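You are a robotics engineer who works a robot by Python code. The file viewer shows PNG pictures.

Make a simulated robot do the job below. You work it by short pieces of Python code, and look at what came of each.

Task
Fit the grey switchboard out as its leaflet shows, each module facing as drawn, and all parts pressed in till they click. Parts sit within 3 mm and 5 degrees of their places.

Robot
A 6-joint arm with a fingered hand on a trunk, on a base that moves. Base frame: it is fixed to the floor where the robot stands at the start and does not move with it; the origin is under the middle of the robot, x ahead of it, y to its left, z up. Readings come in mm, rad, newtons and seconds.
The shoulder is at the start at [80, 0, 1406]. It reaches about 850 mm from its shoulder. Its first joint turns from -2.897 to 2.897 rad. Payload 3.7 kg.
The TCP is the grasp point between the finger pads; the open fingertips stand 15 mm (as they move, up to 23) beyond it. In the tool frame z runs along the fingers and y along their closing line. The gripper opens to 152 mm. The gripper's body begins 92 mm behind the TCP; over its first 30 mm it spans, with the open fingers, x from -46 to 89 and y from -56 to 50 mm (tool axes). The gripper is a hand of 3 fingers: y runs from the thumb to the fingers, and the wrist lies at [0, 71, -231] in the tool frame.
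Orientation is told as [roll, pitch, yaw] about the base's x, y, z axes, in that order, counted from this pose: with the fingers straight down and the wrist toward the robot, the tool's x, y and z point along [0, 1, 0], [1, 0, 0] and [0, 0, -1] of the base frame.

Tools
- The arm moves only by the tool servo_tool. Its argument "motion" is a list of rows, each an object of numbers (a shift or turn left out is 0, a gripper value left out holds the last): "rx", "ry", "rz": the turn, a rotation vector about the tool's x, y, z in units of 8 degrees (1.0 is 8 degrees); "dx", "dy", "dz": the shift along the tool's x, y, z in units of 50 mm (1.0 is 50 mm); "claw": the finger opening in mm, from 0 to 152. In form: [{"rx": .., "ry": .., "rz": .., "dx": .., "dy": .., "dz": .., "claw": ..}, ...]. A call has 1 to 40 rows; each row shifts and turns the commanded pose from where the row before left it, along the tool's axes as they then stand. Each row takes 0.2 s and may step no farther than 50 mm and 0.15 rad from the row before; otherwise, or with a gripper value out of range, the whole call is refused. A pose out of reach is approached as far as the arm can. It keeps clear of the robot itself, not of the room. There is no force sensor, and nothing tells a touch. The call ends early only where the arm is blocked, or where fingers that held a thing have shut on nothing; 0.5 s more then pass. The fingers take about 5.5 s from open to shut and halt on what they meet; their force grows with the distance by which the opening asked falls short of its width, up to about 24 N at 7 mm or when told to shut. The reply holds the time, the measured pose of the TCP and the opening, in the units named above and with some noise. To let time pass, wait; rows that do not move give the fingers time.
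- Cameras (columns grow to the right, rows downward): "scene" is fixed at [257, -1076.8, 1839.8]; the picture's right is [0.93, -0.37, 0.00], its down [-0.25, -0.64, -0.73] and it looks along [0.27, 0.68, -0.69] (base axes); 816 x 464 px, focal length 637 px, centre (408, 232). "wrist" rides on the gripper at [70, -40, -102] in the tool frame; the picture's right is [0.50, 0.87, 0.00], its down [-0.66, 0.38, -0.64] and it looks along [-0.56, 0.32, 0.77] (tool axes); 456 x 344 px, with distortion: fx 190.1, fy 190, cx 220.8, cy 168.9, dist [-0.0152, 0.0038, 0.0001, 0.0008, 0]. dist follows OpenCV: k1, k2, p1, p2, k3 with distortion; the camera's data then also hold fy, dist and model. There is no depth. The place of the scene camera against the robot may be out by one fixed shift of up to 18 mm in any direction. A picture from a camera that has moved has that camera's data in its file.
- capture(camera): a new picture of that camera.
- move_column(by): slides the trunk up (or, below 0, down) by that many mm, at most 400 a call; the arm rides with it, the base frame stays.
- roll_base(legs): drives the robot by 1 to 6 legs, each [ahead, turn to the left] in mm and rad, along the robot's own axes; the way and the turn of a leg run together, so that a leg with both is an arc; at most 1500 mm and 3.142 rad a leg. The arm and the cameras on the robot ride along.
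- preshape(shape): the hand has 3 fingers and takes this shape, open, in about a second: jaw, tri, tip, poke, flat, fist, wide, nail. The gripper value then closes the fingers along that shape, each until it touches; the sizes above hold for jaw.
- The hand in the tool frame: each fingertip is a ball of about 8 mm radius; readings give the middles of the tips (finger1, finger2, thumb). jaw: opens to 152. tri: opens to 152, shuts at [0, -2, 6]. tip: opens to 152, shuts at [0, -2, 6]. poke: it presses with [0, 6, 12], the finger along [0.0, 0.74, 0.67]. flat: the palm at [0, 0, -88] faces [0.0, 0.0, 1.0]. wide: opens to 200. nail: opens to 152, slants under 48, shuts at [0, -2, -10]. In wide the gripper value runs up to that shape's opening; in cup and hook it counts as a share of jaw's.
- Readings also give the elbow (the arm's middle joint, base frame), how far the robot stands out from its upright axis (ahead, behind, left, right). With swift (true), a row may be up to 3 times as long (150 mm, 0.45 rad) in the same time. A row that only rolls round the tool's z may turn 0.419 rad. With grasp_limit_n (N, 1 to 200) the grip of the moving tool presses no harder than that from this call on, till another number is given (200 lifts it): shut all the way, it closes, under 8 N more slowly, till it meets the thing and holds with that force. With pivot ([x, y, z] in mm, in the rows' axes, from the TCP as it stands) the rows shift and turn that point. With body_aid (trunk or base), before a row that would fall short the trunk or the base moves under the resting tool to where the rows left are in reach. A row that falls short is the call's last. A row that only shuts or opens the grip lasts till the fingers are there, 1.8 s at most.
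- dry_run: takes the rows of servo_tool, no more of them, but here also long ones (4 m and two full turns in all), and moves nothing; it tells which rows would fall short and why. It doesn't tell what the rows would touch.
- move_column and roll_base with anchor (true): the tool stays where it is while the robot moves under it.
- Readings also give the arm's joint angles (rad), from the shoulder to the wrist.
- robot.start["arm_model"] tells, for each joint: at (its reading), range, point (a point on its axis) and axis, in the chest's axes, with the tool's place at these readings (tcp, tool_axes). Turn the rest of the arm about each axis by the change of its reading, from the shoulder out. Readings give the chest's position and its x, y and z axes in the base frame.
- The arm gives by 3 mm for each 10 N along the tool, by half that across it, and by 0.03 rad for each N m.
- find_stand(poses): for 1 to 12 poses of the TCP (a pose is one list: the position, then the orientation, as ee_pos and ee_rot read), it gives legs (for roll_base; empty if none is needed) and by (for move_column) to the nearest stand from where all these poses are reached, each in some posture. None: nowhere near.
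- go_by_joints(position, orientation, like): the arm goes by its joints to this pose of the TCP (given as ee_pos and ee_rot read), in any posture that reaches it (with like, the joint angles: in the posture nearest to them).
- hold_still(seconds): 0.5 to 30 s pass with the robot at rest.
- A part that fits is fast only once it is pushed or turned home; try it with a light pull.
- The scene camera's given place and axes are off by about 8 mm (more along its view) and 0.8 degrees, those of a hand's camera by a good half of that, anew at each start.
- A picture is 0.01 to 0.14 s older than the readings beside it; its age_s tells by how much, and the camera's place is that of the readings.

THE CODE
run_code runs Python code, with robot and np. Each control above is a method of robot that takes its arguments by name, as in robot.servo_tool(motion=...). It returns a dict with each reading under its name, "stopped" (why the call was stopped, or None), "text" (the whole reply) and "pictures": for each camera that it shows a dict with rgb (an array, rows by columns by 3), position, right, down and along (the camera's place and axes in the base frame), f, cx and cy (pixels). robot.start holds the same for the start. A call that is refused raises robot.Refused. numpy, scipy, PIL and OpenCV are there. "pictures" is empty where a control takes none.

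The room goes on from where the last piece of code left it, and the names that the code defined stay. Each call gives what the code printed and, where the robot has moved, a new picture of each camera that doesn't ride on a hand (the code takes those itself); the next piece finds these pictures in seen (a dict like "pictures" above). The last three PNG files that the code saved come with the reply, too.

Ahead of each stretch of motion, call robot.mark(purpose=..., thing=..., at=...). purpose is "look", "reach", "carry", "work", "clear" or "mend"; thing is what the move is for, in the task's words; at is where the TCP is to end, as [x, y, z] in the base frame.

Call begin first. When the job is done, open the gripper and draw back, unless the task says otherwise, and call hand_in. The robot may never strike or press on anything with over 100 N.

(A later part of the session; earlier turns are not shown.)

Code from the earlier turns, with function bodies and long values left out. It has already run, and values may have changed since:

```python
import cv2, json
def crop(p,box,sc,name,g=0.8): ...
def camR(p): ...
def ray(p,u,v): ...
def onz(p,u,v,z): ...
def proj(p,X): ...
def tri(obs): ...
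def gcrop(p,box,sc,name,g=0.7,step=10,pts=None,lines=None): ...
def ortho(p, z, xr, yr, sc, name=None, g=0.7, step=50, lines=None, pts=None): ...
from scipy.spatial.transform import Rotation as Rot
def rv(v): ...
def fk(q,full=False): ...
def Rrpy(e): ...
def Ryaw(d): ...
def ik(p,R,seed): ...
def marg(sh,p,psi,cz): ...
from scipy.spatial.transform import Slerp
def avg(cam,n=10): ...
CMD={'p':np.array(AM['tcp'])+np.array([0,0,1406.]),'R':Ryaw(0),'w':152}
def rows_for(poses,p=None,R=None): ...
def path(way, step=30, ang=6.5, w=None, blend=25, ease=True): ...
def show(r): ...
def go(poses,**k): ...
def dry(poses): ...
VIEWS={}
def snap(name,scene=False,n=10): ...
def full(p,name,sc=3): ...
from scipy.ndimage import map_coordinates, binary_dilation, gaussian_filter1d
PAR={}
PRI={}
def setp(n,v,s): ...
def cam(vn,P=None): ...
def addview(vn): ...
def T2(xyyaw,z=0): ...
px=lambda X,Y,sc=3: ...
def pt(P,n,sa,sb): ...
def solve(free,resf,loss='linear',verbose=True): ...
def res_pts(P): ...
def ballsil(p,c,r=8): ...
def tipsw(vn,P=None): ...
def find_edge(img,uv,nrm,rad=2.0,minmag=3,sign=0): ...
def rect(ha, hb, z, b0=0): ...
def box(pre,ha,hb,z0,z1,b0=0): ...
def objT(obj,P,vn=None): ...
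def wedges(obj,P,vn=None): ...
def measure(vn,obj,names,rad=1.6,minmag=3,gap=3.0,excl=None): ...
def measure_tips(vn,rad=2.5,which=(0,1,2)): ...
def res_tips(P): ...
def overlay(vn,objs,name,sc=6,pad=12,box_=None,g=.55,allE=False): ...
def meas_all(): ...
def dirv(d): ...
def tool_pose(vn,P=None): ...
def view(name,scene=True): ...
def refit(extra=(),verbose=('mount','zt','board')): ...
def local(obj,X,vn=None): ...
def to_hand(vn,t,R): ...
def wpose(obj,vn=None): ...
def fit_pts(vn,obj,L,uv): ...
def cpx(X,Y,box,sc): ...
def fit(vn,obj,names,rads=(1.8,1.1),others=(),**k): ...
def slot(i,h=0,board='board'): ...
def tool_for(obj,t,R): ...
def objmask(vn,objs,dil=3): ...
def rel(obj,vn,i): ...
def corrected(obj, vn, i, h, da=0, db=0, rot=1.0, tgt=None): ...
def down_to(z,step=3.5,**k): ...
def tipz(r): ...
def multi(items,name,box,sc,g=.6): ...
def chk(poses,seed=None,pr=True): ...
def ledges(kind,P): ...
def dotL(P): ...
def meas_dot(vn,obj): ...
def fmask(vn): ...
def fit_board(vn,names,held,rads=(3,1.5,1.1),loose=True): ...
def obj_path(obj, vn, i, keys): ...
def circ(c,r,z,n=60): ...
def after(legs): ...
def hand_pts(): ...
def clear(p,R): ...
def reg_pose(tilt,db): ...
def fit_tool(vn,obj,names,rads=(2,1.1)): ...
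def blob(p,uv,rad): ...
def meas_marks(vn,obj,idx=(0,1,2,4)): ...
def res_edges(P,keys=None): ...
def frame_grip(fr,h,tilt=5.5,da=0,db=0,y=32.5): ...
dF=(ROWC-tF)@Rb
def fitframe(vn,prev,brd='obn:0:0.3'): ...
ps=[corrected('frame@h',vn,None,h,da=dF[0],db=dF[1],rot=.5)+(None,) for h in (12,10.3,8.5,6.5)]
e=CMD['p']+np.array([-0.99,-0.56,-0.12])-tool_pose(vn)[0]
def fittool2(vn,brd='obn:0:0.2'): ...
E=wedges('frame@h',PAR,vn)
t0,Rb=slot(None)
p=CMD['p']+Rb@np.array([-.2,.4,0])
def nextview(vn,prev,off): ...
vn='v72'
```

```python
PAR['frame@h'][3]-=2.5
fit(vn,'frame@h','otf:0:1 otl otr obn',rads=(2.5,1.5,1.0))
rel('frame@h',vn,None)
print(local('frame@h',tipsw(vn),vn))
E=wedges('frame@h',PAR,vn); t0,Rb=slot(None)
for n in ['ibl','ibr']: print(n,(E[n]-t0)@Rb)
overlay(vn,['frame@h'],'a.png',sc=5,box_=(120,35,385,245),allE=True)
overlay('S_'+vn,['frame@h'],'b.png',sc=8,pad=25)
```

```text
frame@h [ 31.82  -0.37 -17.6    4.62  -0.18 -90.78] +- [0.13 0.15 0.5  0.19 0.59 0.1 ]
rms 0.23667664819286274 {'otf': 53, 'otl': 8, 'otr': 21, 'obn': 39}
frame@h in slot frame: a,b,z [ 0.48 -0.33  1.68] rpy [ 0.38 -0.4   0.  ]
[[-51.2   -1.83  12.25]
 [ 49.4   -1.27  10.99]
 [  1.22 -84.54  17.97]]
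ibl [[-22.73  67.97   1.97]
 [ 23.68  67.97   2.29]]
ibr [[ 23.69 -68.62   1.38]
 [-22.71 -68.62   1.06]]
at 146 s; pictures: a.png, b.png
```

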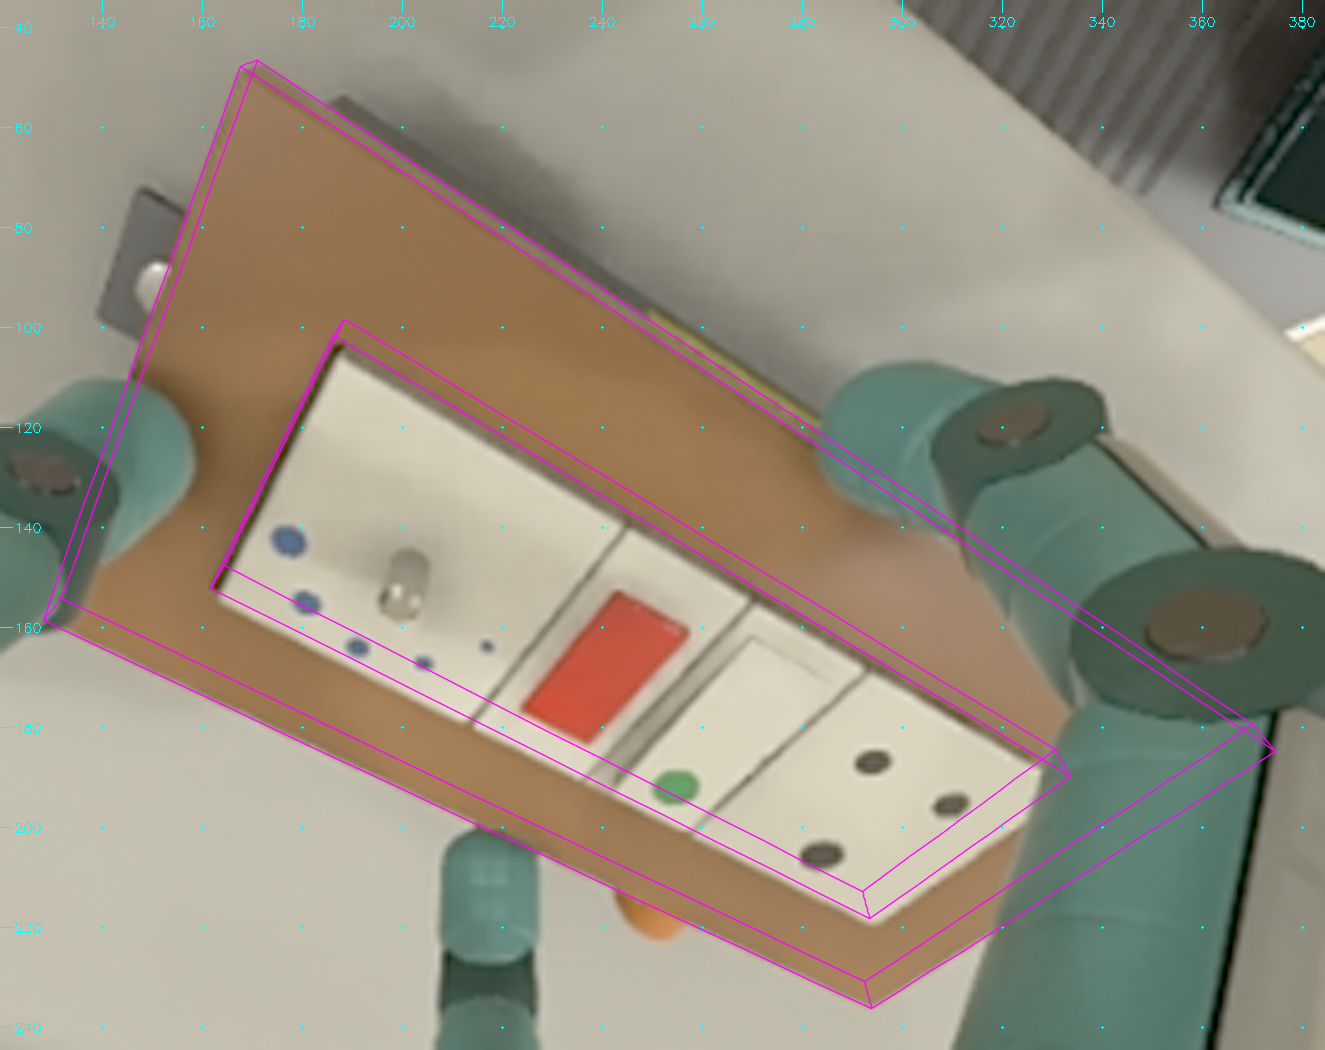

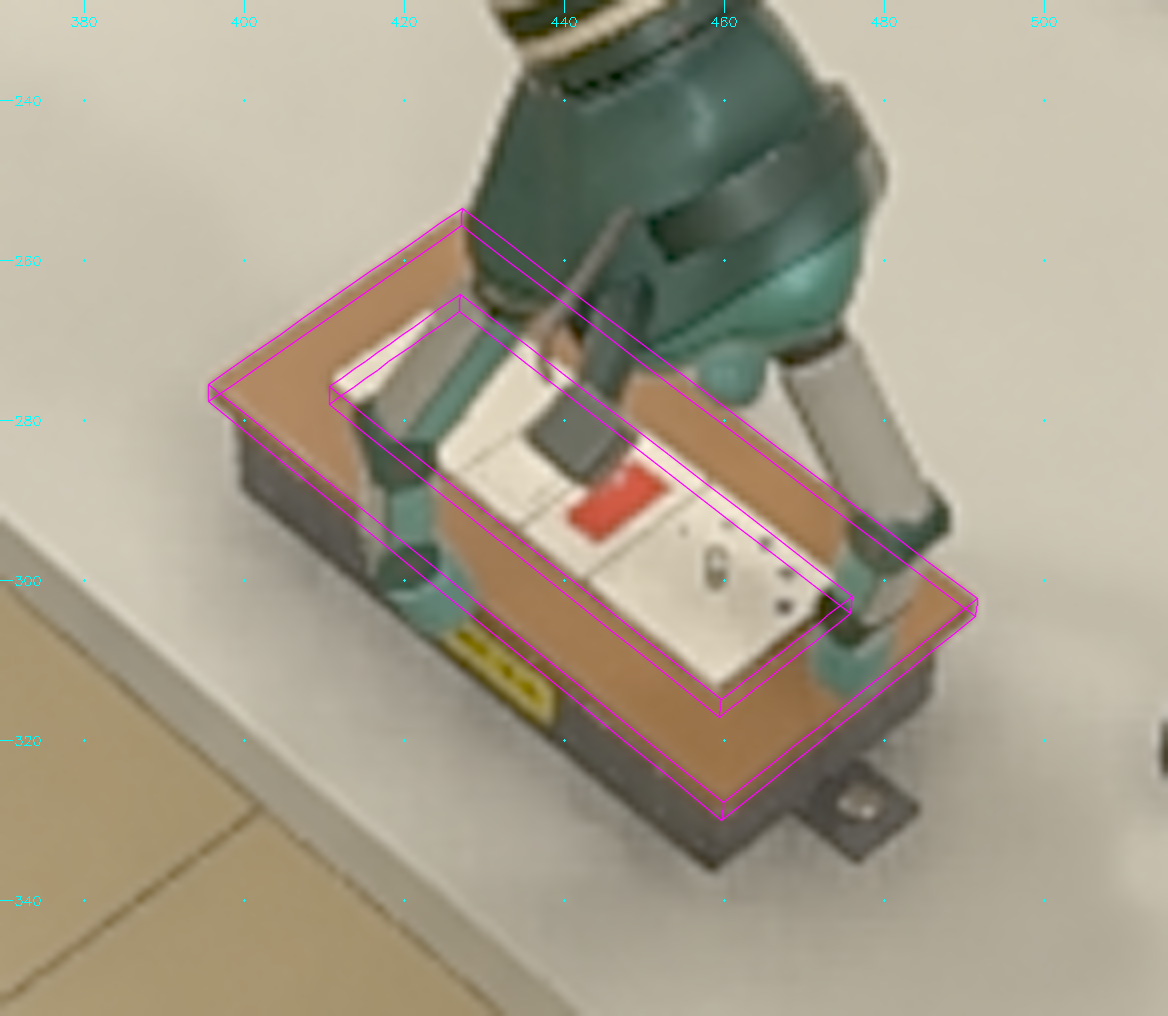

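```python
p=CMD['p']-np.array([0,0,2.4])
r=go([(CMD['p']-np.array([0,0,1.2]),CMD['R'],None),(p,CMD['R'],None)])
vn='v73'; nextview(vn,'v72',[-.27,-1.17,.4]); fittool2(vn,'obn:0:0.1')
fit(vn,'frame@h','otf otl otr obn',rads=(2,1.5,1.0)); rel('frame@h',vn,None)
robot.mark(purpose='clear',thing='brown frame',at=[float(x) for x in p])
r=go([(p,CMD['R'],116)],grasp_limit_n=200)
vn='v74'; nextview(vn,'v73',[-.27,-1.17,.4]); fittool2(vn,'obn:0:0.1')
fit(vn,'frame@h','otf otl otr obn',rads=(2,1.5,1.0)); rel('frame@h',vn,None)
print(local('frame@h',tipsw(vn),vn))
overlay(vn,['frame@h'],'a.png',sc=5,box_=(120,35,385,245))
```

```text
t 146.2 stop None pos [640.5, -351.2, 902.1] cmd [ 640.86 -348.07  899.35] rot [ -0.29   4.3  112.47] w 98.6 tips [[50.9, 29.7, 5.7], [-49.7, 29.0, 6.6], [-0.4, -53.9, 6.5]] q [-0.707, 0.045, 0.0, 1.855, -0.614, -1.419, -2.238] chest [256.6, -137.2, 1414.0]
e [ 0.   0.8 -2.4]
t_v73 [-1.02  3.8  -0.59  0.03 -0.03 -0.05] +- [0.1  0.08 0.12 0.08 0.14 0.07]
socket@w 34 0.24; reg@s 34 0.54; lamp@s 52 0.48; switch@s 12 0.3; board 11 0.46; 
true-cmd [-0.53 -1.47  2.16]
frame@h [ 31.85  -0.45 -17.08   4.48   0.14 -90.81] +- [0.13 0.15 0.52 0.19 0.6  0.11]
rms 0.2280334614905988 {'otf': 53, 'otl': 8, 'otr': 21, 'obn': 34}
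frame@h in slot frame: a,b,z [ 0.28 -0.44  1.54] rpy [ 0.21 -0.25 -0.09]
t 147.2 stop None pos [639.6, -350.9, 900.5] cmd [ 640.86 -348.07  899.35] rot [ -0.29   4.3  112.47] w 114.9 tips [[57.3, 32.6, 6.4], [-57.7, 32.5, 7.1], [-0.4, -66.3, 7.4]] q [-0.707, 0.045, 0.0, 1.852, -0.616, -1.417, -2.236] chest [256.8, -137.6, 1413.9]
e [ 1.16 -0.   -0.16]
t_v74 [ 0.04  3.47 -0.09  0.05  0.03 -0.03] +- [0.09 0.08 0.12 0.07 0.14 0.07]
socket@w 34 0.23; reg@s 34 0.58; lamp@s 52 0.46; switch@s 12 0.34; board 11 0.42; 
true-cmd [-0.37 -1.5   1.05]
frame@h [ 32.09  -0.4  -15.94   4.43   0.04 -90.84] +- [0.13 0.17 0.48 0.18 0.53 0.08]
rms 0.24142325748150398 {'otf': 59, 'otl': 7, 'otr': 33, 'obn': 57}
frame@h in slot frame: a,b,z [ 0.34 -0.2   1.58] rpy [ 0.19 -0.3  -0.09]
[[-57.71   0.4    9.5 ]
 [ 57.28   1.94   8.75]
 [  1.45 -97.42  16.11]]
at 147 s; pictures: scene, a.png
```

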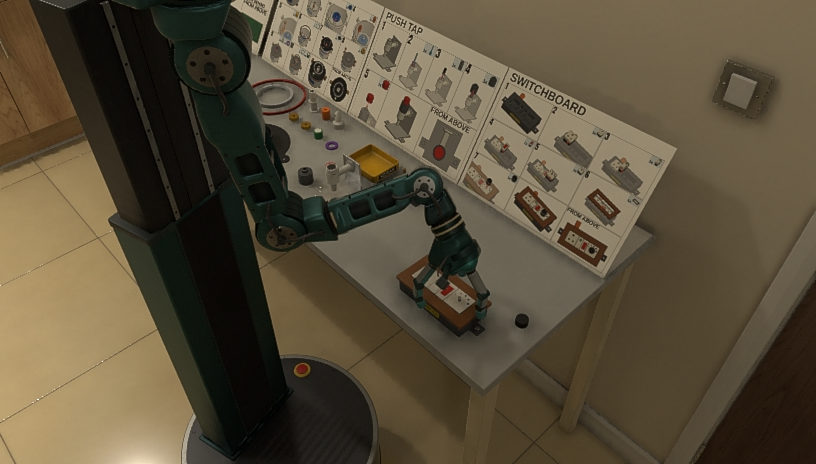

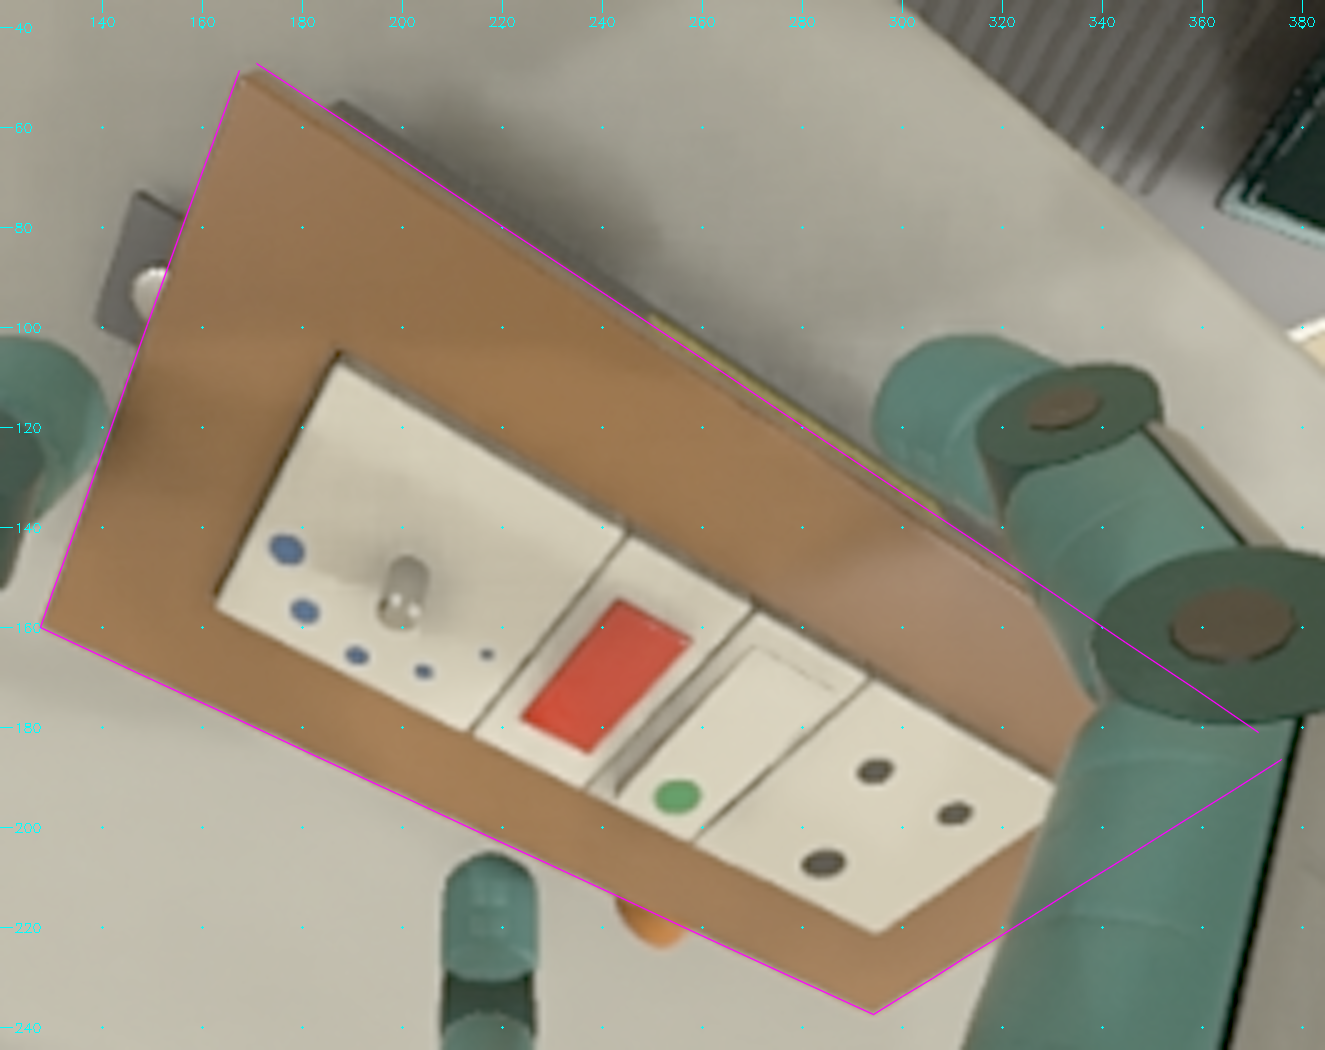

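```python
o,Rf=wpose('frame@h',vn)
setp('frame@s',np.r_[o,Rot.from_matrix(Rf).as_euler('xyz',degrees=True)],[3,3,3,3,3,3]) if 'setp' in globals() else None
print(PAR['frame@s'],PRI['frame@s'])
t0,Rb=slot(None); av,bv=Rb[:,0],Rb[:,1]
Rp=rv(-av*np.radians(11.5))@Ryaw(112.6)
print(Rp[:,2],CMD['R'][:,2])
mid=np.array([-.2,19.4,6.3]); th=np.array([-.4,-39.5,6.5])
off=np.array([-.37,-1.4,.5])
dRt=tool_pose(vn)[1]@CMD['R'].T; print('true vs cmd rot',np.degrees(Rot.from_matrix(dRt).as_rotvec())@Rb)
def presspose(hb,b=-4): return t0+Rb@np.array([.3,b,hb])-dRt@Rp@mid-off
pa=presspose(1.6+6.6+11.3+4)
print(pa,CMD['p'],'thumb',(pa+off+dRt@Rp@th-t0)@Rb)
sl=Slerp([0,1],Rot.from_matrix([CMD['R'],Rp]))
p0=CMD['p'].copy(); poses=[]
for s,sz,w in [(0.03,.45,116),(.15,.8,63),(.32,.92,63),(.5,.97,63),(.68,1,63),(.82,1,63),(.93,1,63),(1,1,63)]:
    p=p0+(pa-p0)*np.array([s,s,sz]); poses.append((p,sl(s).as_matrix(),w))
    print(((p+off+dRt@poses[-1][1]@np.array([-57,32,7]))-t0)@Rb)
print(dry(poses+[(presspose(3),Rp,None)]))
```

```text
[ 629.17 -320.9   882.14    0.19   -0.3    21.62] (array([ 629.17, -320.9 ,  882.14,    0.19,   -0.3 ,   21.62]), array([3., 3., 3., 3., 3., 3.]))
[ 0.07 -0.19 -0.98] [ 0.03 -0.07 -1.  ]
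true vs cmd rot [0.04 0.04 0.14]
[ 637.62 -339.49  913.6 ] [ 640.86 -348.07  899.35] thumb [  1.56 -61.75  35.  ]
[56.91  1.46 16.49]
[56.91  2.44 20.95]
[56.9   3.83 21.91]
[56.89  5.28 21.83]
[56.88  6.71 21.48]
[56.87  7.81 20.87]
[56.87  8.67 20.4 ]
[56.86  9.21 20.1 ]
9 every row is in reach
fingertips at the last pose, as now bent (base frame): [[573.0, -335.0, 881.0], [680.0, -290.0, 880.0], [664.0, -402.0, 900.0]]
None
at 147 s; pictures: scene
```

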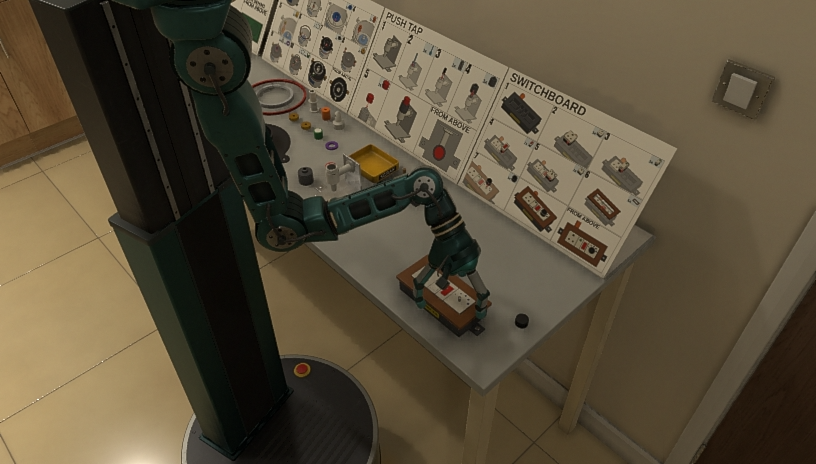

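```python
pa=presspose(1.6+6.6+11.3+5)
p0=CMD['p'].copy(); poses=[]
for s,sz,w in [(0.03,.5,116),(.15,.85,63),(.32,1,63),(.5,1.03,63),(.68,1.04,63),(.82,1.04,63),(.93,1.03,63),(1,1,63),(1,1,63)]:
    p=p0+(pa-p0)*np.array([s,s,sz]); poses.append((p,sl(s).as_matrix(),w))
robot.mark(purpose='reach',thing='brown frame',at=[float(x) for x in presspose(19.5)])
r=go(poses)
vn='v75'; nextview(vn,'v74',off)
overlay(vn,['frame@s','socket@w','switch@s','lamp@s','reg@s'],'a.png',sc=4,box_=(100,20,400,260))
print((tipsw(vn)-t0)@Rb)
```

```text
t 149.2 stop None pos [638.4, -341.4, 915.1] cmd [ 637.62 -339.49  914.6 ] rot [  0.23  11.75 112.87] w 62.7 tips [[33.3, 19.7, 6.5], [-34.0, 19.7, 5.5], [-0.8, -40.1, 5.5]] q [-0.817, -0.005, 0.0, 1.915, -0.768, -1.419, -2.159] chest [256.7, -137.6, 1413.9]
e [-2.04 -0.82  0.09]
[[-32.57  -4.42  24.22]
 [ 34.72  -2.94  24.92]
 [  2.69 -62.12  37.17]]
at 149 s; pictures: scene, a.png
```

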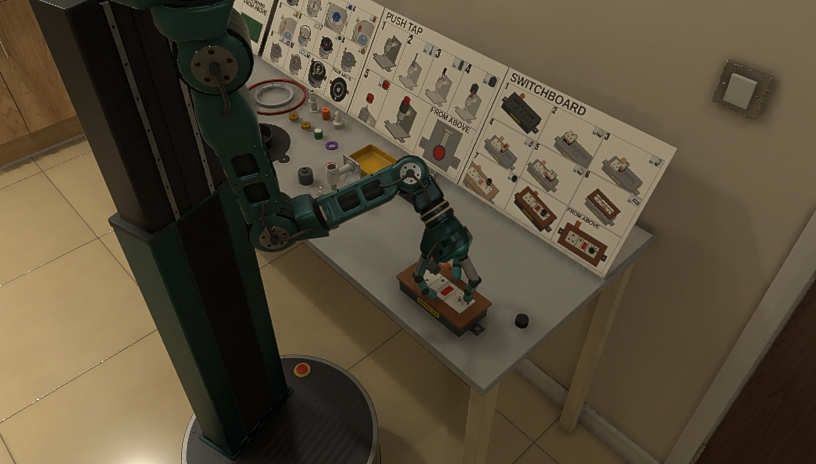

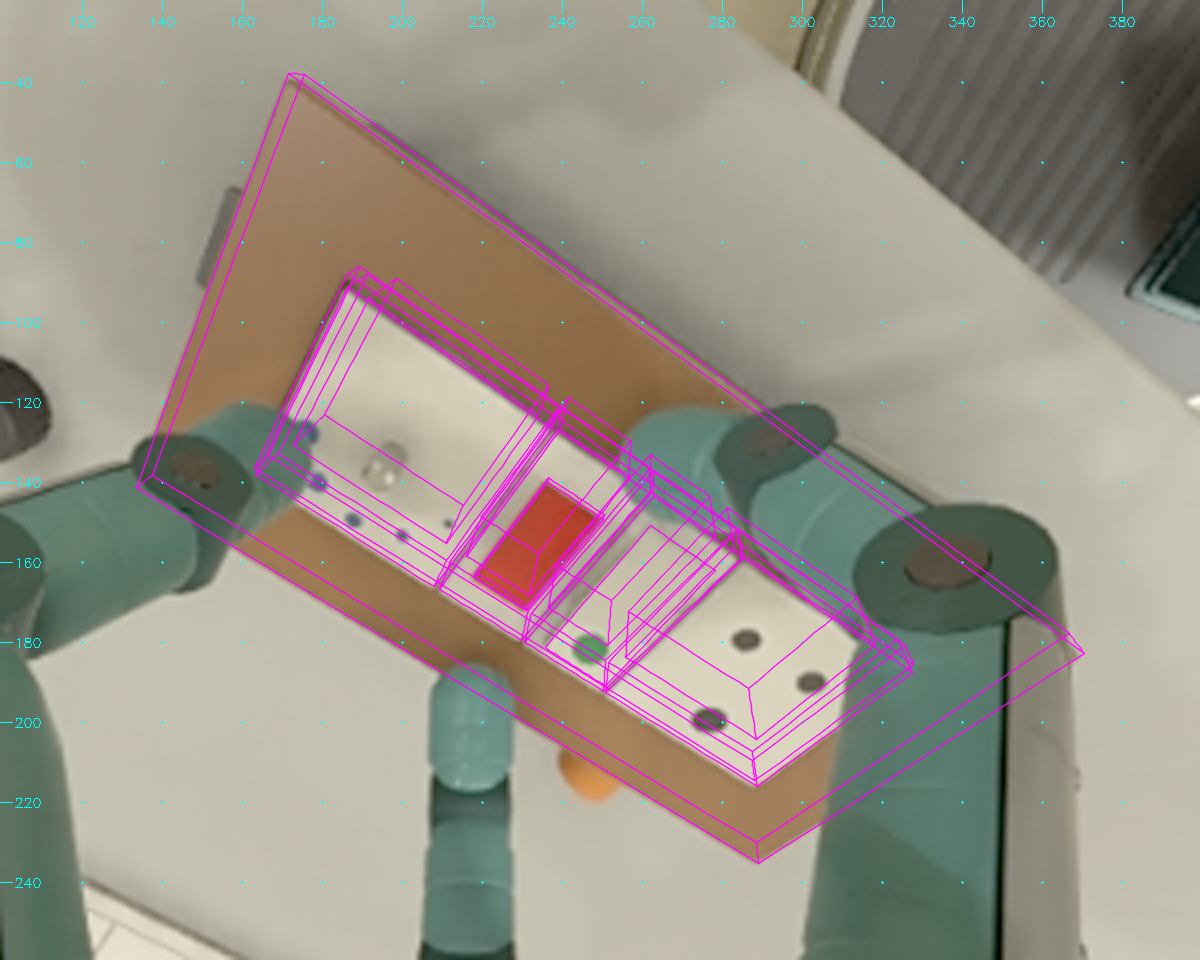

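```python
def fittool3(vn):
    PRI['t_'+vn][1][:]=[3,3,1.5,.25,.25,.25]
    keys=[(vn,o) for o in ['socket@w','reg@s','lamp@s','switch@s']]
    for rad in (2,1.5,1.1):
        measure(vn,'socket@w','otf otl',rad=rad,gap=2)
        measure(vn,'reg@s','otf',rad=rad,gap=2); meas_marks(vn,'reg@s',idx=(0,1,2))
        measure(vn,'lamp@s','otf rbn rbr rtl rtf',rad=rad,gap=2)
        measure(vn,'switch@s','otf',rad=rad,gap=2); meas_dot(vn,'switch@s')
        r_=solve(['t_'+vn],lambda P:res_edges(P,keys),verbose=rad==1.1)
    for k in keys: 
        r=res_edges(PAR,[k]); print(k[1],len(r),round(np.sqrt(np.mean(r**2)),2),end='; ')
    print('\ntrue-cmd',tool_pose(vn)[0]-CMD['p'])
F0=PAR['frame@s'].copy()
def frameh(vn,names='otf otl otr obn'):
    PRI['frame@s']=(F0.copy(),np.array([.15,.15,3,3,3,.1]))
    fit(vn,'frame@s',names,rads=(2,1.3,1.0)); rel('frame@s',vn,None)
fittool3(vn); frameh(vn)
T=(tipsw(vn)-t0)@Rb; print(T)
da=.3-(T[0,0]+T[1,0])/2; zc=CMD['p'][2]-((T[0,2]+T[1,2])/2-19.5); print(da,zc)
```

```text
t_v75 [-1.95  2.96 -0.51  0.2  -0.09  0.07] +- [0.17 0.1  0.27 0.15 0.19 0.11]
socket@w 33 0.17; reg@s 21 0.44; lamp@s 50 0.52; switch@s 12 0.75; 
true-cmd [-0.32 -1.08 -0.  ]
frame@s [ 629.22 -320.87  881.88    0.21   -0.68   21.7 ] +- [0.1  0.1  0.21 0.13 0.3  0.07]
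rms 0.31962556349274607 {'otf': 41, 'otl': 6, 'otr': 31, 'obn': 47}
frame@s in slot frame: a,b,z [ 0.4  -0.19  1.31] rpy [ 0.21 -0.68 -0.01]
[[-33.06  -4.19  23.73]
 [ 34.22  -2.59  24.64]
 [  2.25 -61.85  36.7 ]]
-0.276512888809269 909.9111445705298
at 149 s; pictures: none, as the robot has not moved
```

```python
P0=CMD['p']+av*da
def pp(z): return np.array([P0[0],P0[1],z])-bv*max(0,zc-z)*.1
robot.mark(purpose='work',thing='brown frame',at=[float(x) for x in pp(908.4)])
r=go([(pp(z),Rp,None) for z in (911.3,908.3,905.3,902.3,899.3)])
vn='v76'; nextview(vn,'v75',[-.3,-1.1,0]); fittool3(vn); frameh(vn)
T=(tipsw(vn)-t0)@Rb; print(T)
overlay(vn,['frame@s','socket@w','switch@s','lamp@s','reg@s'],'a.png',sc=4,box_=(100,20,400,260))
```

```text
t 150.7 stop None pos [638.4, -340.4, 908.7] cmd [ 637.75 -340.58  899.3 ] rot [  0.    11.52 113.04] w 63.7 tips [[33.8, 19.9, 4.5], [-33.9, 19.5, 5.5], [-0.8, -40.1, 5.5]] q [-0.81, -0.005, 0.0, 1.89, -0.761, -1.396, -2.149] chest [254.6, -136.3, 1414.5]
e [ 0.16 -2.1  -8.89]
t_v76 [-1.49  1.91  0.33  0.14 -0.16  0.01] +- [0.16 0.1  0.25 0.15 0.19 0.1 ]
socket@w 32 0.16; reg@s 22 0.4; lamp@s 52 0.52; switch@s 12 0.78; 
true-cmd [ 0.01 -0.05  9.73]
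frame@s [ 629.17 -320.82  880.53    0.33   -0.85   21.71] +- [0.1  0.1  0.2  0.13 0.28 0.07]
rms 0.2561630434585292 {'otf': 42, 'otl': 6, 'otr': 32, 'obn': 46}
frame@s in slot frame: a,b,z [ 0.37 -0.13 -0.04] rpy [ 0.33 -0.85  0.  ]
[[-33.18  -3.9   19.98]
 [ 34.52  -2.9   19.31]
 [  2.76 -62.07  31.03]]
at 151 s; pictures: scene, a.png
```

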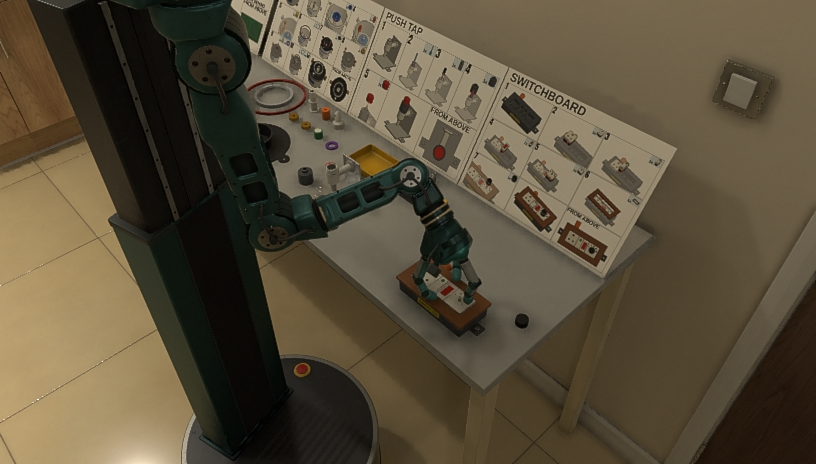

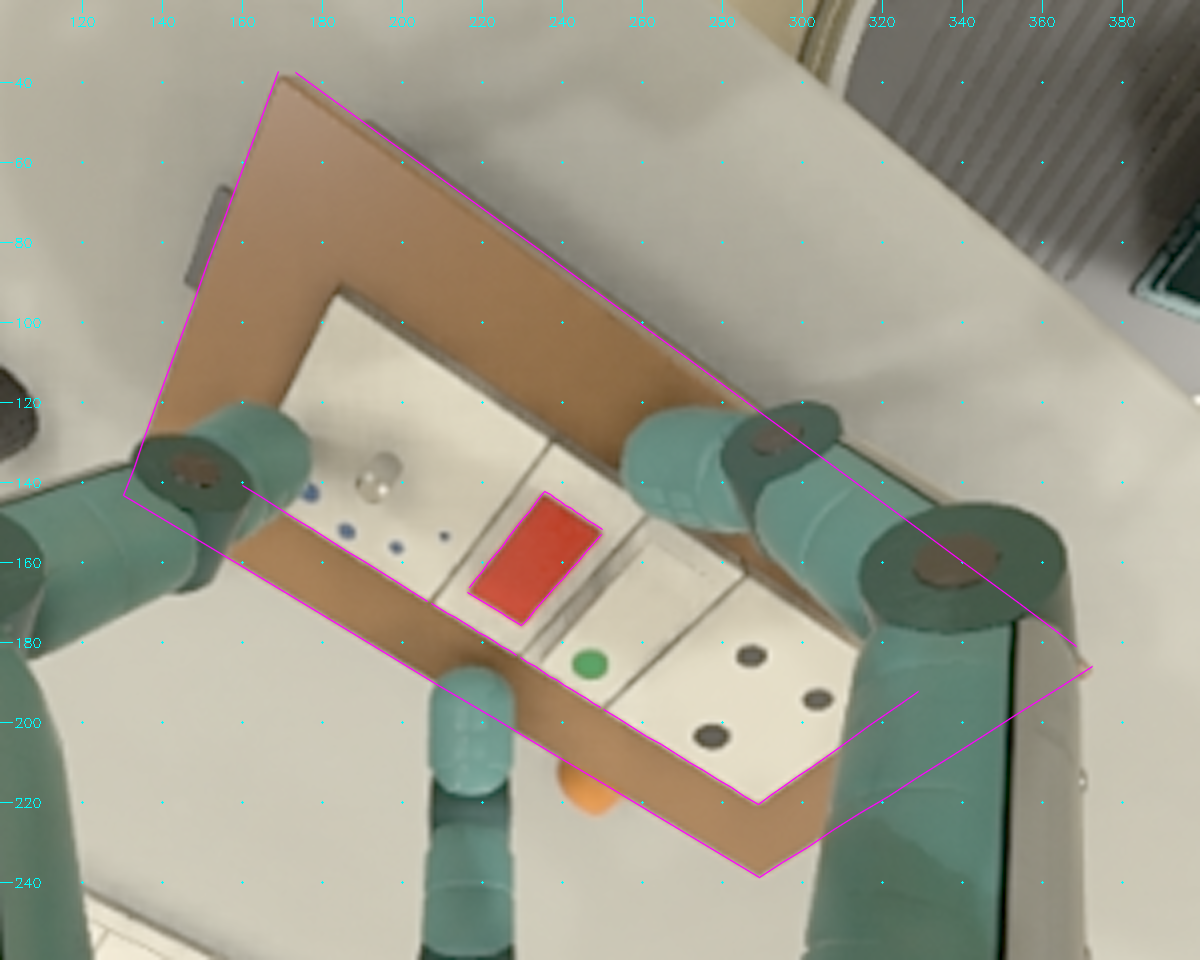

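```python
K0=np.array([748,-431,858.])
from PIL import Image
ims=[]
for k in VIEWS:
    try:
        p=cam(k); uv=proj(p,K0[None])[0]
        d=K0-np.array(p['position'])
        if d@np.array(p['along'])>0 and 20<uv[0]<436 and 20<uv[1]<324 and not fmask(k)[int(uv[1]),int(uv[0])]: ims.append((k,uv,np.linalg.norm(d)))
    except Exception as e: pass
print([(k,np.round(uv).tolist(),round(d)) for k,uv,d in ims])
def tile(items,name,h=30,sc=5,g=.55,cols=5):
    out=[]
    for k,uv in items:
        a=np.pad(cam(k)['rgb'],((h,h),(h,h),(0,0))); u,v=np.round(uv).astype(int)+h
        c=(np.clip(a[v-h:v+h,u-h:u+h]/255.,0,1)**g*255).astype(np.uint8); c=cv2.resize(c,None,fx=sc,fy=sc,interpolation=cv2.INTER_CUBIC)
        cv2.putText(c,k,(4,16),0,.55,(0,255,255),1); out.append(c)
    while len(out)%cols: out.append(out[0]*0)
    Image.fromarray(np.vstack([np.hstack(out[i:i+cols]) for i in range(0,len(out),cols)])).save(name)
sel=[(k,uv) for k,uv,d in ims][::max(1,len(ims)//13)][:14]
tile([('S',proj(cam('S'),K0[None])[0])]+sel,'a.png')
```

```text
[('v1', [122.0, 211.0], 398), ('v29', [69.0, 127.0], 231), ('v30', [69.0, 129.0], 230), ('v31', [63.0, 134.0], 225), ('v32', [62.0, 136.0], 223), ('v33', [63.0, 115.0], 247), ('v38', [68.0, 132.0], 222), ('v39', [66.0, 132.0], 223), ('v40', [65.0, 113.0], 246), ('v41', [56.0, 120.0], 233), ('v42', [54.0, 26.0], 294), ('v48', [89.0, 106.0], 253), ('v49', [103.0, 153.0], 212), ('v50', [100.0, 156.0], 209), ('v51', [100.0, 164.0], 202), ('v53', [105.0, 130.0], 236), ('v54', [96.0, 136.0], 227), ('v55', [91.0, 137.0], 223), ('v69', [84.0, 122.0], 236), ('v70', [86.0, 125.0], 234), ('v71', [82.0, 128.0], 228), ('v72', [78.0, 130.0], 225), ('v73', [78.0, 131.0], 225), ('v74', [77.0, 132.0], 224), ('v75', [94.0, 117.0], 245), ('v76', [90.0, 118.0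], 241)]
at 151 s; pictures: a.png
```

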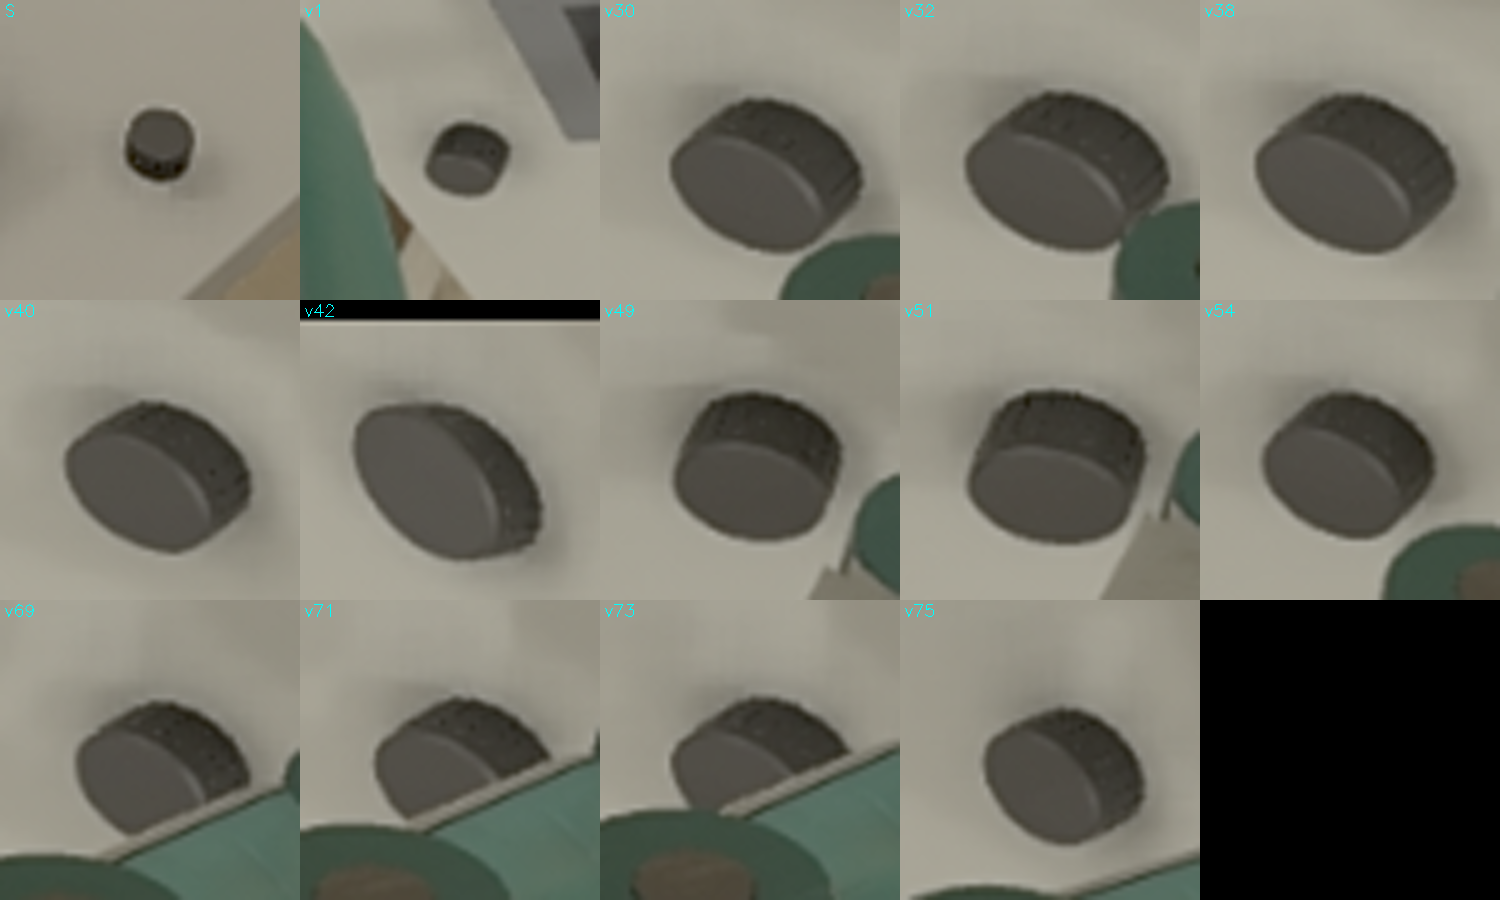

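```python
from scipy.spatial import ConvexHull
setp('kdim',np.array([13.5,16.,1.0]),[3,5,.3]); setp('knob',np.array([748.,-431.,0.]),[10,10,.01])
TH=np.linspace(0,2*np.pi,72,endpoint=False); CS=np.c_[np.cos(TH),np.sin(TH),0*TH]
def kpts(P):
    r,h,c=P['kdim']; return np.vstack([CS*r,CS*r+[0,0,h-c],CS*(r-c)+[0,0,h]])
def khull(obj,vn,P):
    uv=proj(cam(vn,P),objT(obj,P,vn)(kpts(P))); return uv,ConvexHull(uv)
KOBS={}
def kmeas(vn,obj,rad=3,excl=None,minmag=4):
    uv,H=khull(obj,vn,PAR); poly=uv[H.vertices]; poly=np.vstack([poly,poly[:1]]); L=np.r_[0,np.cumsum(np.linalg.norm(np.diff(poly,axis=0),axis=1))]
    mk=binary_dilation(fmask(vn),iterations=1) if vn!='S' else np.zeros(cam(vn)['rgb'].shape[:2],bool); out=[]
    for l in np.arange(0,L[-1],1.5):
        i=min(np.searchsorted(L,l,side='right')-1,len(poly)-2); q=poly[i]+(poly[i+1]-poly[i])*(l-L[i])/(L[i+1]-L[i]); tg=(poly[i+1]-poly[i])/(L[i+1]-L[i]); nr=np.array([tg[1],-tg[0]])
        if mk[int(round(q[1])),int(round(q[0]))]: continue
        if excl is not None and excl(q): continue
        f=find_edge(cam(vn)['rgb'],q,nr,rad,minmag,0)
        if f is not None: out.append(f)
    KOBS[(vn,obj)]=np.array(out)
def kres(P,keys):
    r=[]
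    for vn,obj in keys:
        uv,H=khull(obj,vn,P); q=KOBS[(vn,obj)]; r.append((q@H.equations[:,:2].T+H.equations[:,2]).max(1)/.3)
    return np.concatenate(r)
ks=[(k,'knob') for k in ['S','v40','v42','v49','v51','v54','v75','v76']]
for rad in (4,2,1.3):
    for k,o in ks: kmeas(k,o,rad)
    r_=solve(['knob','kdim'],lambda P:kres(P,ks),loss=1.5)
for k in ks: r=kres(PAR,[k])*.3; print(k,len(r),r.mean().round(2),r.std().round(2))
def kover(vn,obj,name,sc=10,pad=12,g=.55,extra=[]):
    uv,H=khull(obj,vn,PAR); b=(int(uv[:,0].min()-pad),int(uv[:,1].min()-pad),int(uv[:,0].max()+pad),int(uv[:,1].max()+pad))
    gcrop(cam(vn),b,sc,name,g=g,lines=[np.vstack([uv[i*72:(i+1)*72],uv[i*72]]) for i in (0,2)]+extra,step=20)
kover('v51','knob','a.png'); kover('S','knob','b.png',sc=16)
```

```text
knob [ 753.39 -428.15    0.  ] +- [0.12 0.04 0.01]
kdim [14.37 13.35  0.8 ] +- [0.07 0.31 0.29]
knob [ 753.07 -427.41   -0.  ] +- [0.08 0.04 0.01]
kdim [13.5  14.3   0.84] +- [0.05 0.28 0.28]
knob [ 752.69 -427.14    0.  ] +- [0.06 0.03 0.01]
kdim [13.19 14.88  0.92] +- [0.03 0.27 0.28]
('S', 'knob') 32 -0.2 0.12
('v40', 'knob') 71 -0.0 0.31
('v42', 'knob') 42 0.03 0.92
('v49', 'knob') 67 0.02 0.2
('v51', 'knob') 52 0.14 0.32
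('v54', 'knob') 34 0.06 0.83
('v75', 'knob') 59 0.0 0.47
('v76', 'knob') 62 0.02 0.38
at 151 s; pictures: a.png, b.png
```

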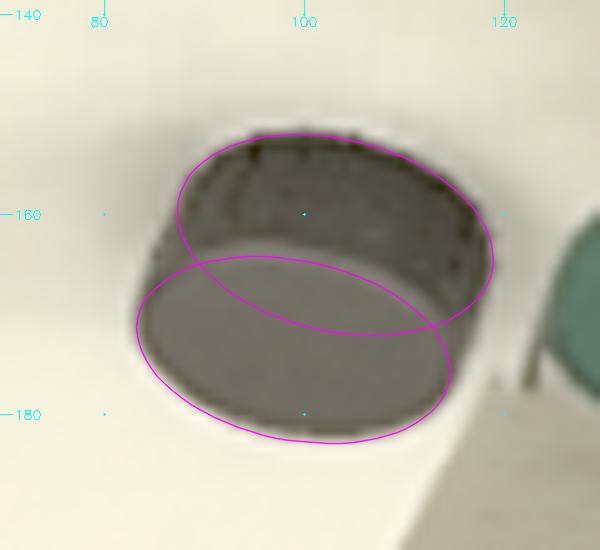

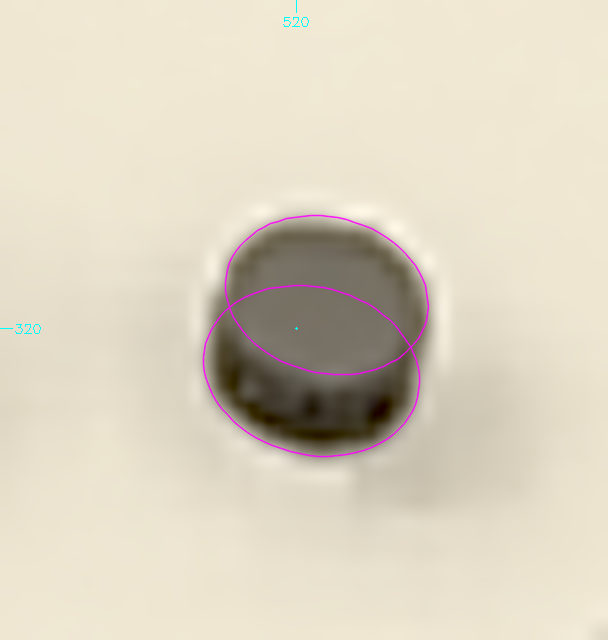

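```python
r=go([(pp(896.5),Rp,None)])
vn='v77'; nextview(vn,'v76',[0,0,0]); fittool3(vn); frameh(vn)
robot.mark(purpose='clear',thing='brown frame',at=[float(x) for x in pp(917)])
r=go([(pp(z),Rp,None) for z in (903,910,917)])
vn='v78'; nextview(vn,'v75',[-.3,-1.1,0]); fittool3(vn); frameh(vn)
print((tipsw(vn)-t0)@Rb)
multi([('v75',[]),('v78',[])],'a.png',(130,30,330,240),4)
```

```text
t 151.2 stop None pos [638.3, -340.4, 909.1] cmd [ 637.86 -340.84  896.5 ] rot [ -0.11  11.52 113.04] w 62.6 tips [[34.3, 19.8, 6.4], [-33.9, 19.4, 5.9], [-0.8, -40.1, 5.5]] q [-0.808, -0.003, 0.0, 1.888, -0.759, -1.395, -2.149] chest [253.8, -136.1, 1414.7]
e [  0.2   -0.21 -12.93]
t_v77 [-1.42  2.01  0.28  0.16 -0.14  0.04] +- [0.16 0.1  0.25 0.15 0.19 0.1 ]
socket@w 32 0.21; reg@s 22 0.45; lamp@s 52 0.47; switch@s 12 0.67; 
true-cmd [-0.12  0.31 12.88]
frame@s [ 629.17 -320.77  880.5     0.37   -0.88   21.74] +- [0.1  0.1  0.21 0.13 0.29 0.07]
rms 0.25897490799808426 {'otf': 42, 'otl': 5, 'otr': 32, 'obn': 47}
frame@s in slot frame: a,b,z [ 0.39 -0.09 -0.07] rpy [ 0.37 -0.88  0.03]
t 152.3 stop None pos [637.9, -341.1, 917.8] cmd [ 637.36 -339.59  917.  ] rot [  0.46  11.57 113.04] w 62.1 tips [[34.7, 19.3, 7.0], [-34.6, 19.8, 7.7], [-0.8, -40.1, 5.5]] q [-0.817, -0.003, 0.0, 1.923, -0.766, -1.426, -2.168] chest [255.9, -137.9, 1414.4]
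e [ 0.26 -0.42 -0.29]
t_v78 [-1.5   2.84 -0.88  0.09 -0.14 -0.01] +- [0.17 0.1  0.27 0.15 0.19 0.1 ]
socket@w 32 0.16; reg@s 21 0.36; lamp@s 50 0.49; switch@s 12 0.76; 
true-cmd [-0.11 -0.8  -0.08]
frame@s [ 629.22 -320.69  880.72    0.4    -0.21   21.68] +- [0.1  0.1  0.21 0.14 0.29 0.07]
rms 0.22358171394087545 {'otf': 42, 'otl': 6, 'otr': 30, 'obn': 42}
frame@s in slot frame: a,b,z [ 0.46 -0.03  0.15] rpy [ 0.4  -0.21 -0.03]
[[-34.48  -4.55  25.8 ]
 [ 34.79  -2.71  24.68]
 [  2.32 -61.67  38.99]]
at 152 s; pictures: scene, a.png
```

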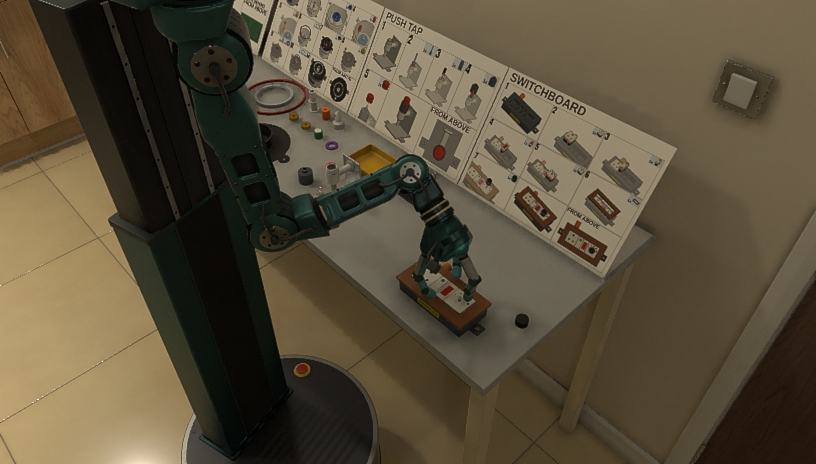

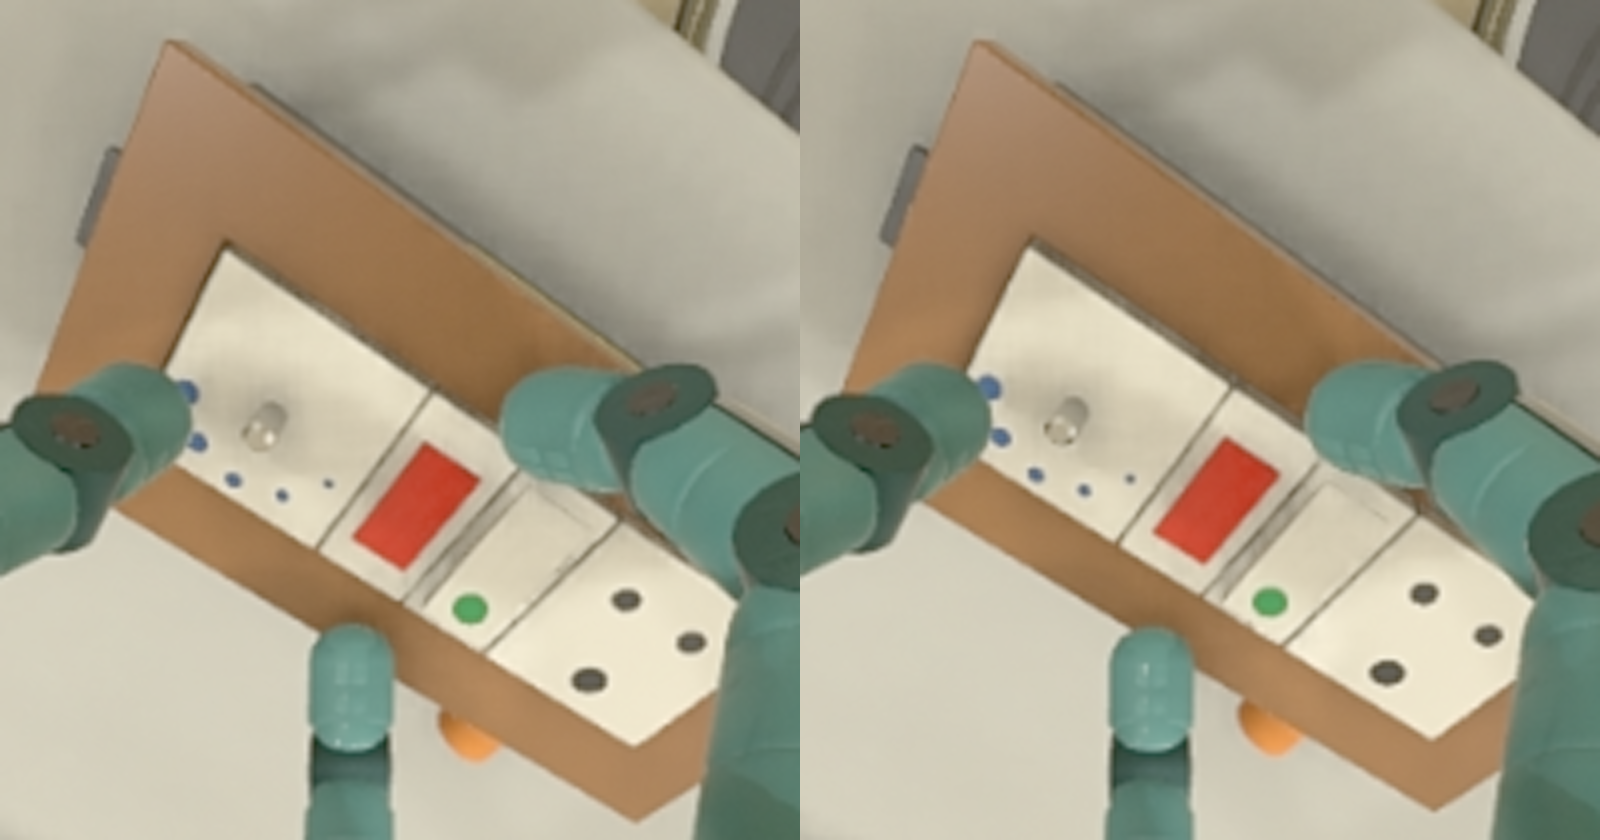

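```python
K=np.r_[PAR['knob'][:2],0]; off=np.array([-.2,-1.0,0])
Rk=Ryaw(112.6)
pk=K+[0,0,889]-off
p0=CMD['p'].copy(); d=(pk-p0)*[1,1,0]
poses=path([(p0+d*.06+[0,0,15],rv(-av*np.radians(10))@Rk),(p0+d*.8+[0,0,13],Rk),(pk+[0,0,14],Rk),(pk,Rk)],step=24,w=44,blend=16)
for p,R,w in poses: print(np.round(((p+np.array([[34,19.5,6],[-34,19.5,6],[0,-40,6]])@R.T)-t0)@Rb).tolist())
dry(poses+[(K+[0,0,868],Rk,None)])
```

```text
[[-31.0, -7.0, 35.0], [37.0, -6.0, 35.0], [4.0, -65.0, 46.0]]
[[-21.0, -23.0, 42.0], [47.0, -22.0, 42.0], [14.0, -81.0, 51.0]]
[[-9.0, -42.0, 43.0], [59.0, -41.0, 43.0], [26.0, -100.0, 49.0]]
[[3.0, -61.0, 43.0], [71.0, -60.0, 43.0], [38.0, -120.0, 47.0]]
[[15.0, -80.0, 43.0], [82.0, -79.0, 43.0], [49.0, -139.0, 45.0]]
[[26.0, -98.0, 41.0], [94.0, -97.0, 41.0], [61.0, -157.0, 41.0]]
[[35.0, -114.0, 29.0], [103.0, -113.0, 29.0], [70.0, -173.0, 29.0]]
[[42.0, -124.0, 11.0], [110.0, -123.0, 11.0], [77.0, -183.0, 11.0]]
[[42.0, -125.0, 2.0], [110.0, -124.0, 2.0], [77.0, -184.0, 2.0]]
10 every row is in reach
fingertips at the last pose, as now bent (base frame): [[713.0, -424.0, 862.0], [778.0, -397.0, 862.0], [769.0, -466.0, 863.0]]
at 152 s; pictures: scene
```

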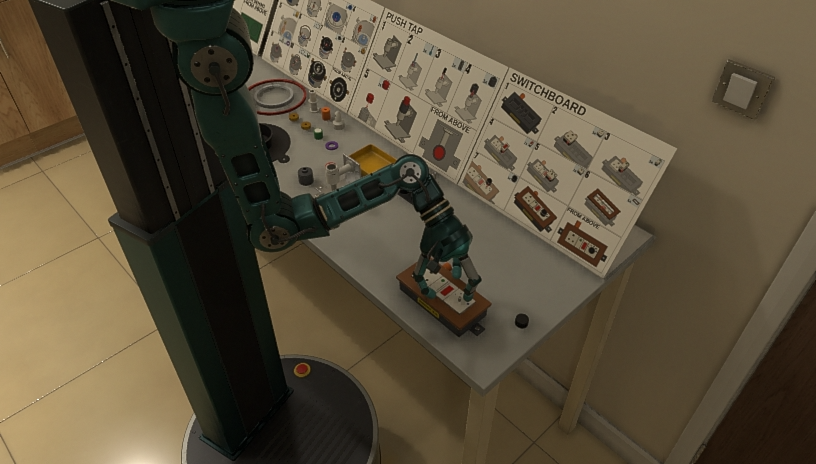

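```python
robot.mark(purpose='reach',thing='black knob',at=[float(x) for x in K+[0,0,868.5]-off])
r=go(poses)
vn='v79'; nextview(vn,'v78',off)
PRI['t_'+vn]=(PAR['t_'+vn].copy(),np.array([3,3,.8,.1,.1,.1]))
for rad in (5,3,1.5):
    kmeas(vn,'knob',rad); r_=solve(['t_'+vn],lambda P:kres(P,[(vn,'knob')]),loss=1.5)
print(r_.mean()*.3,r_.std()*.3,len(r_))
print('true-cmd',tool_pose(vn)[0]-CMD['p']); print(tipsw(vn)-K-[0,0,849.5])
kover(vn,'knob','a.png',sc=10,pad=30); gcrop(cam(vn),(0,0,456,344),3,'b.png',step=20)
```

```text
t 154.6 stop None pos [753.3, -426.7, 889.2] cmd [ 752.89 -426.14  889.  ] rot [ -0.06  -0.23 112.82] w 44.0 tips [[26.1, 14.7, 5.1], [-25.9, 15.3, 5.1], [-0.3, -31.7, 5.7]] q [-0.562, 0.475, 0.0, 1.204, -0.517, -1.206, -2.265] chest [256.2, -138.0, 1414.5]
e [ 0.03 -1.14  0.68]
t_v79 [-1.43  1.74  0.59  0.09 -0.14 -0.01] +- [0.13 0.15 0.28 0.1  0.1  0.1 ]
t_v79 [-1.42  1.75  0.58  0.09 -0.15 -0.01] +- [0.13 0.15 0.28 0.1  0.1  0.1 ]
t_v79 [-1.42  1.76  0.57  0.09 -0.15 -0.01] +- [0.13 0.15 0.28 0.1  0.1  0.1 ]
-0.01935466039438506 0.17619375345705238 73
true-cmd [-0.16 -0.94  0.77]
[[-29.7    3.53  35.13]
 [ 18.    24.23  35.34]
 [ 12.62 -29.01  34.43]]
at 155 s; pictures: scene, a.png, b.png
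```

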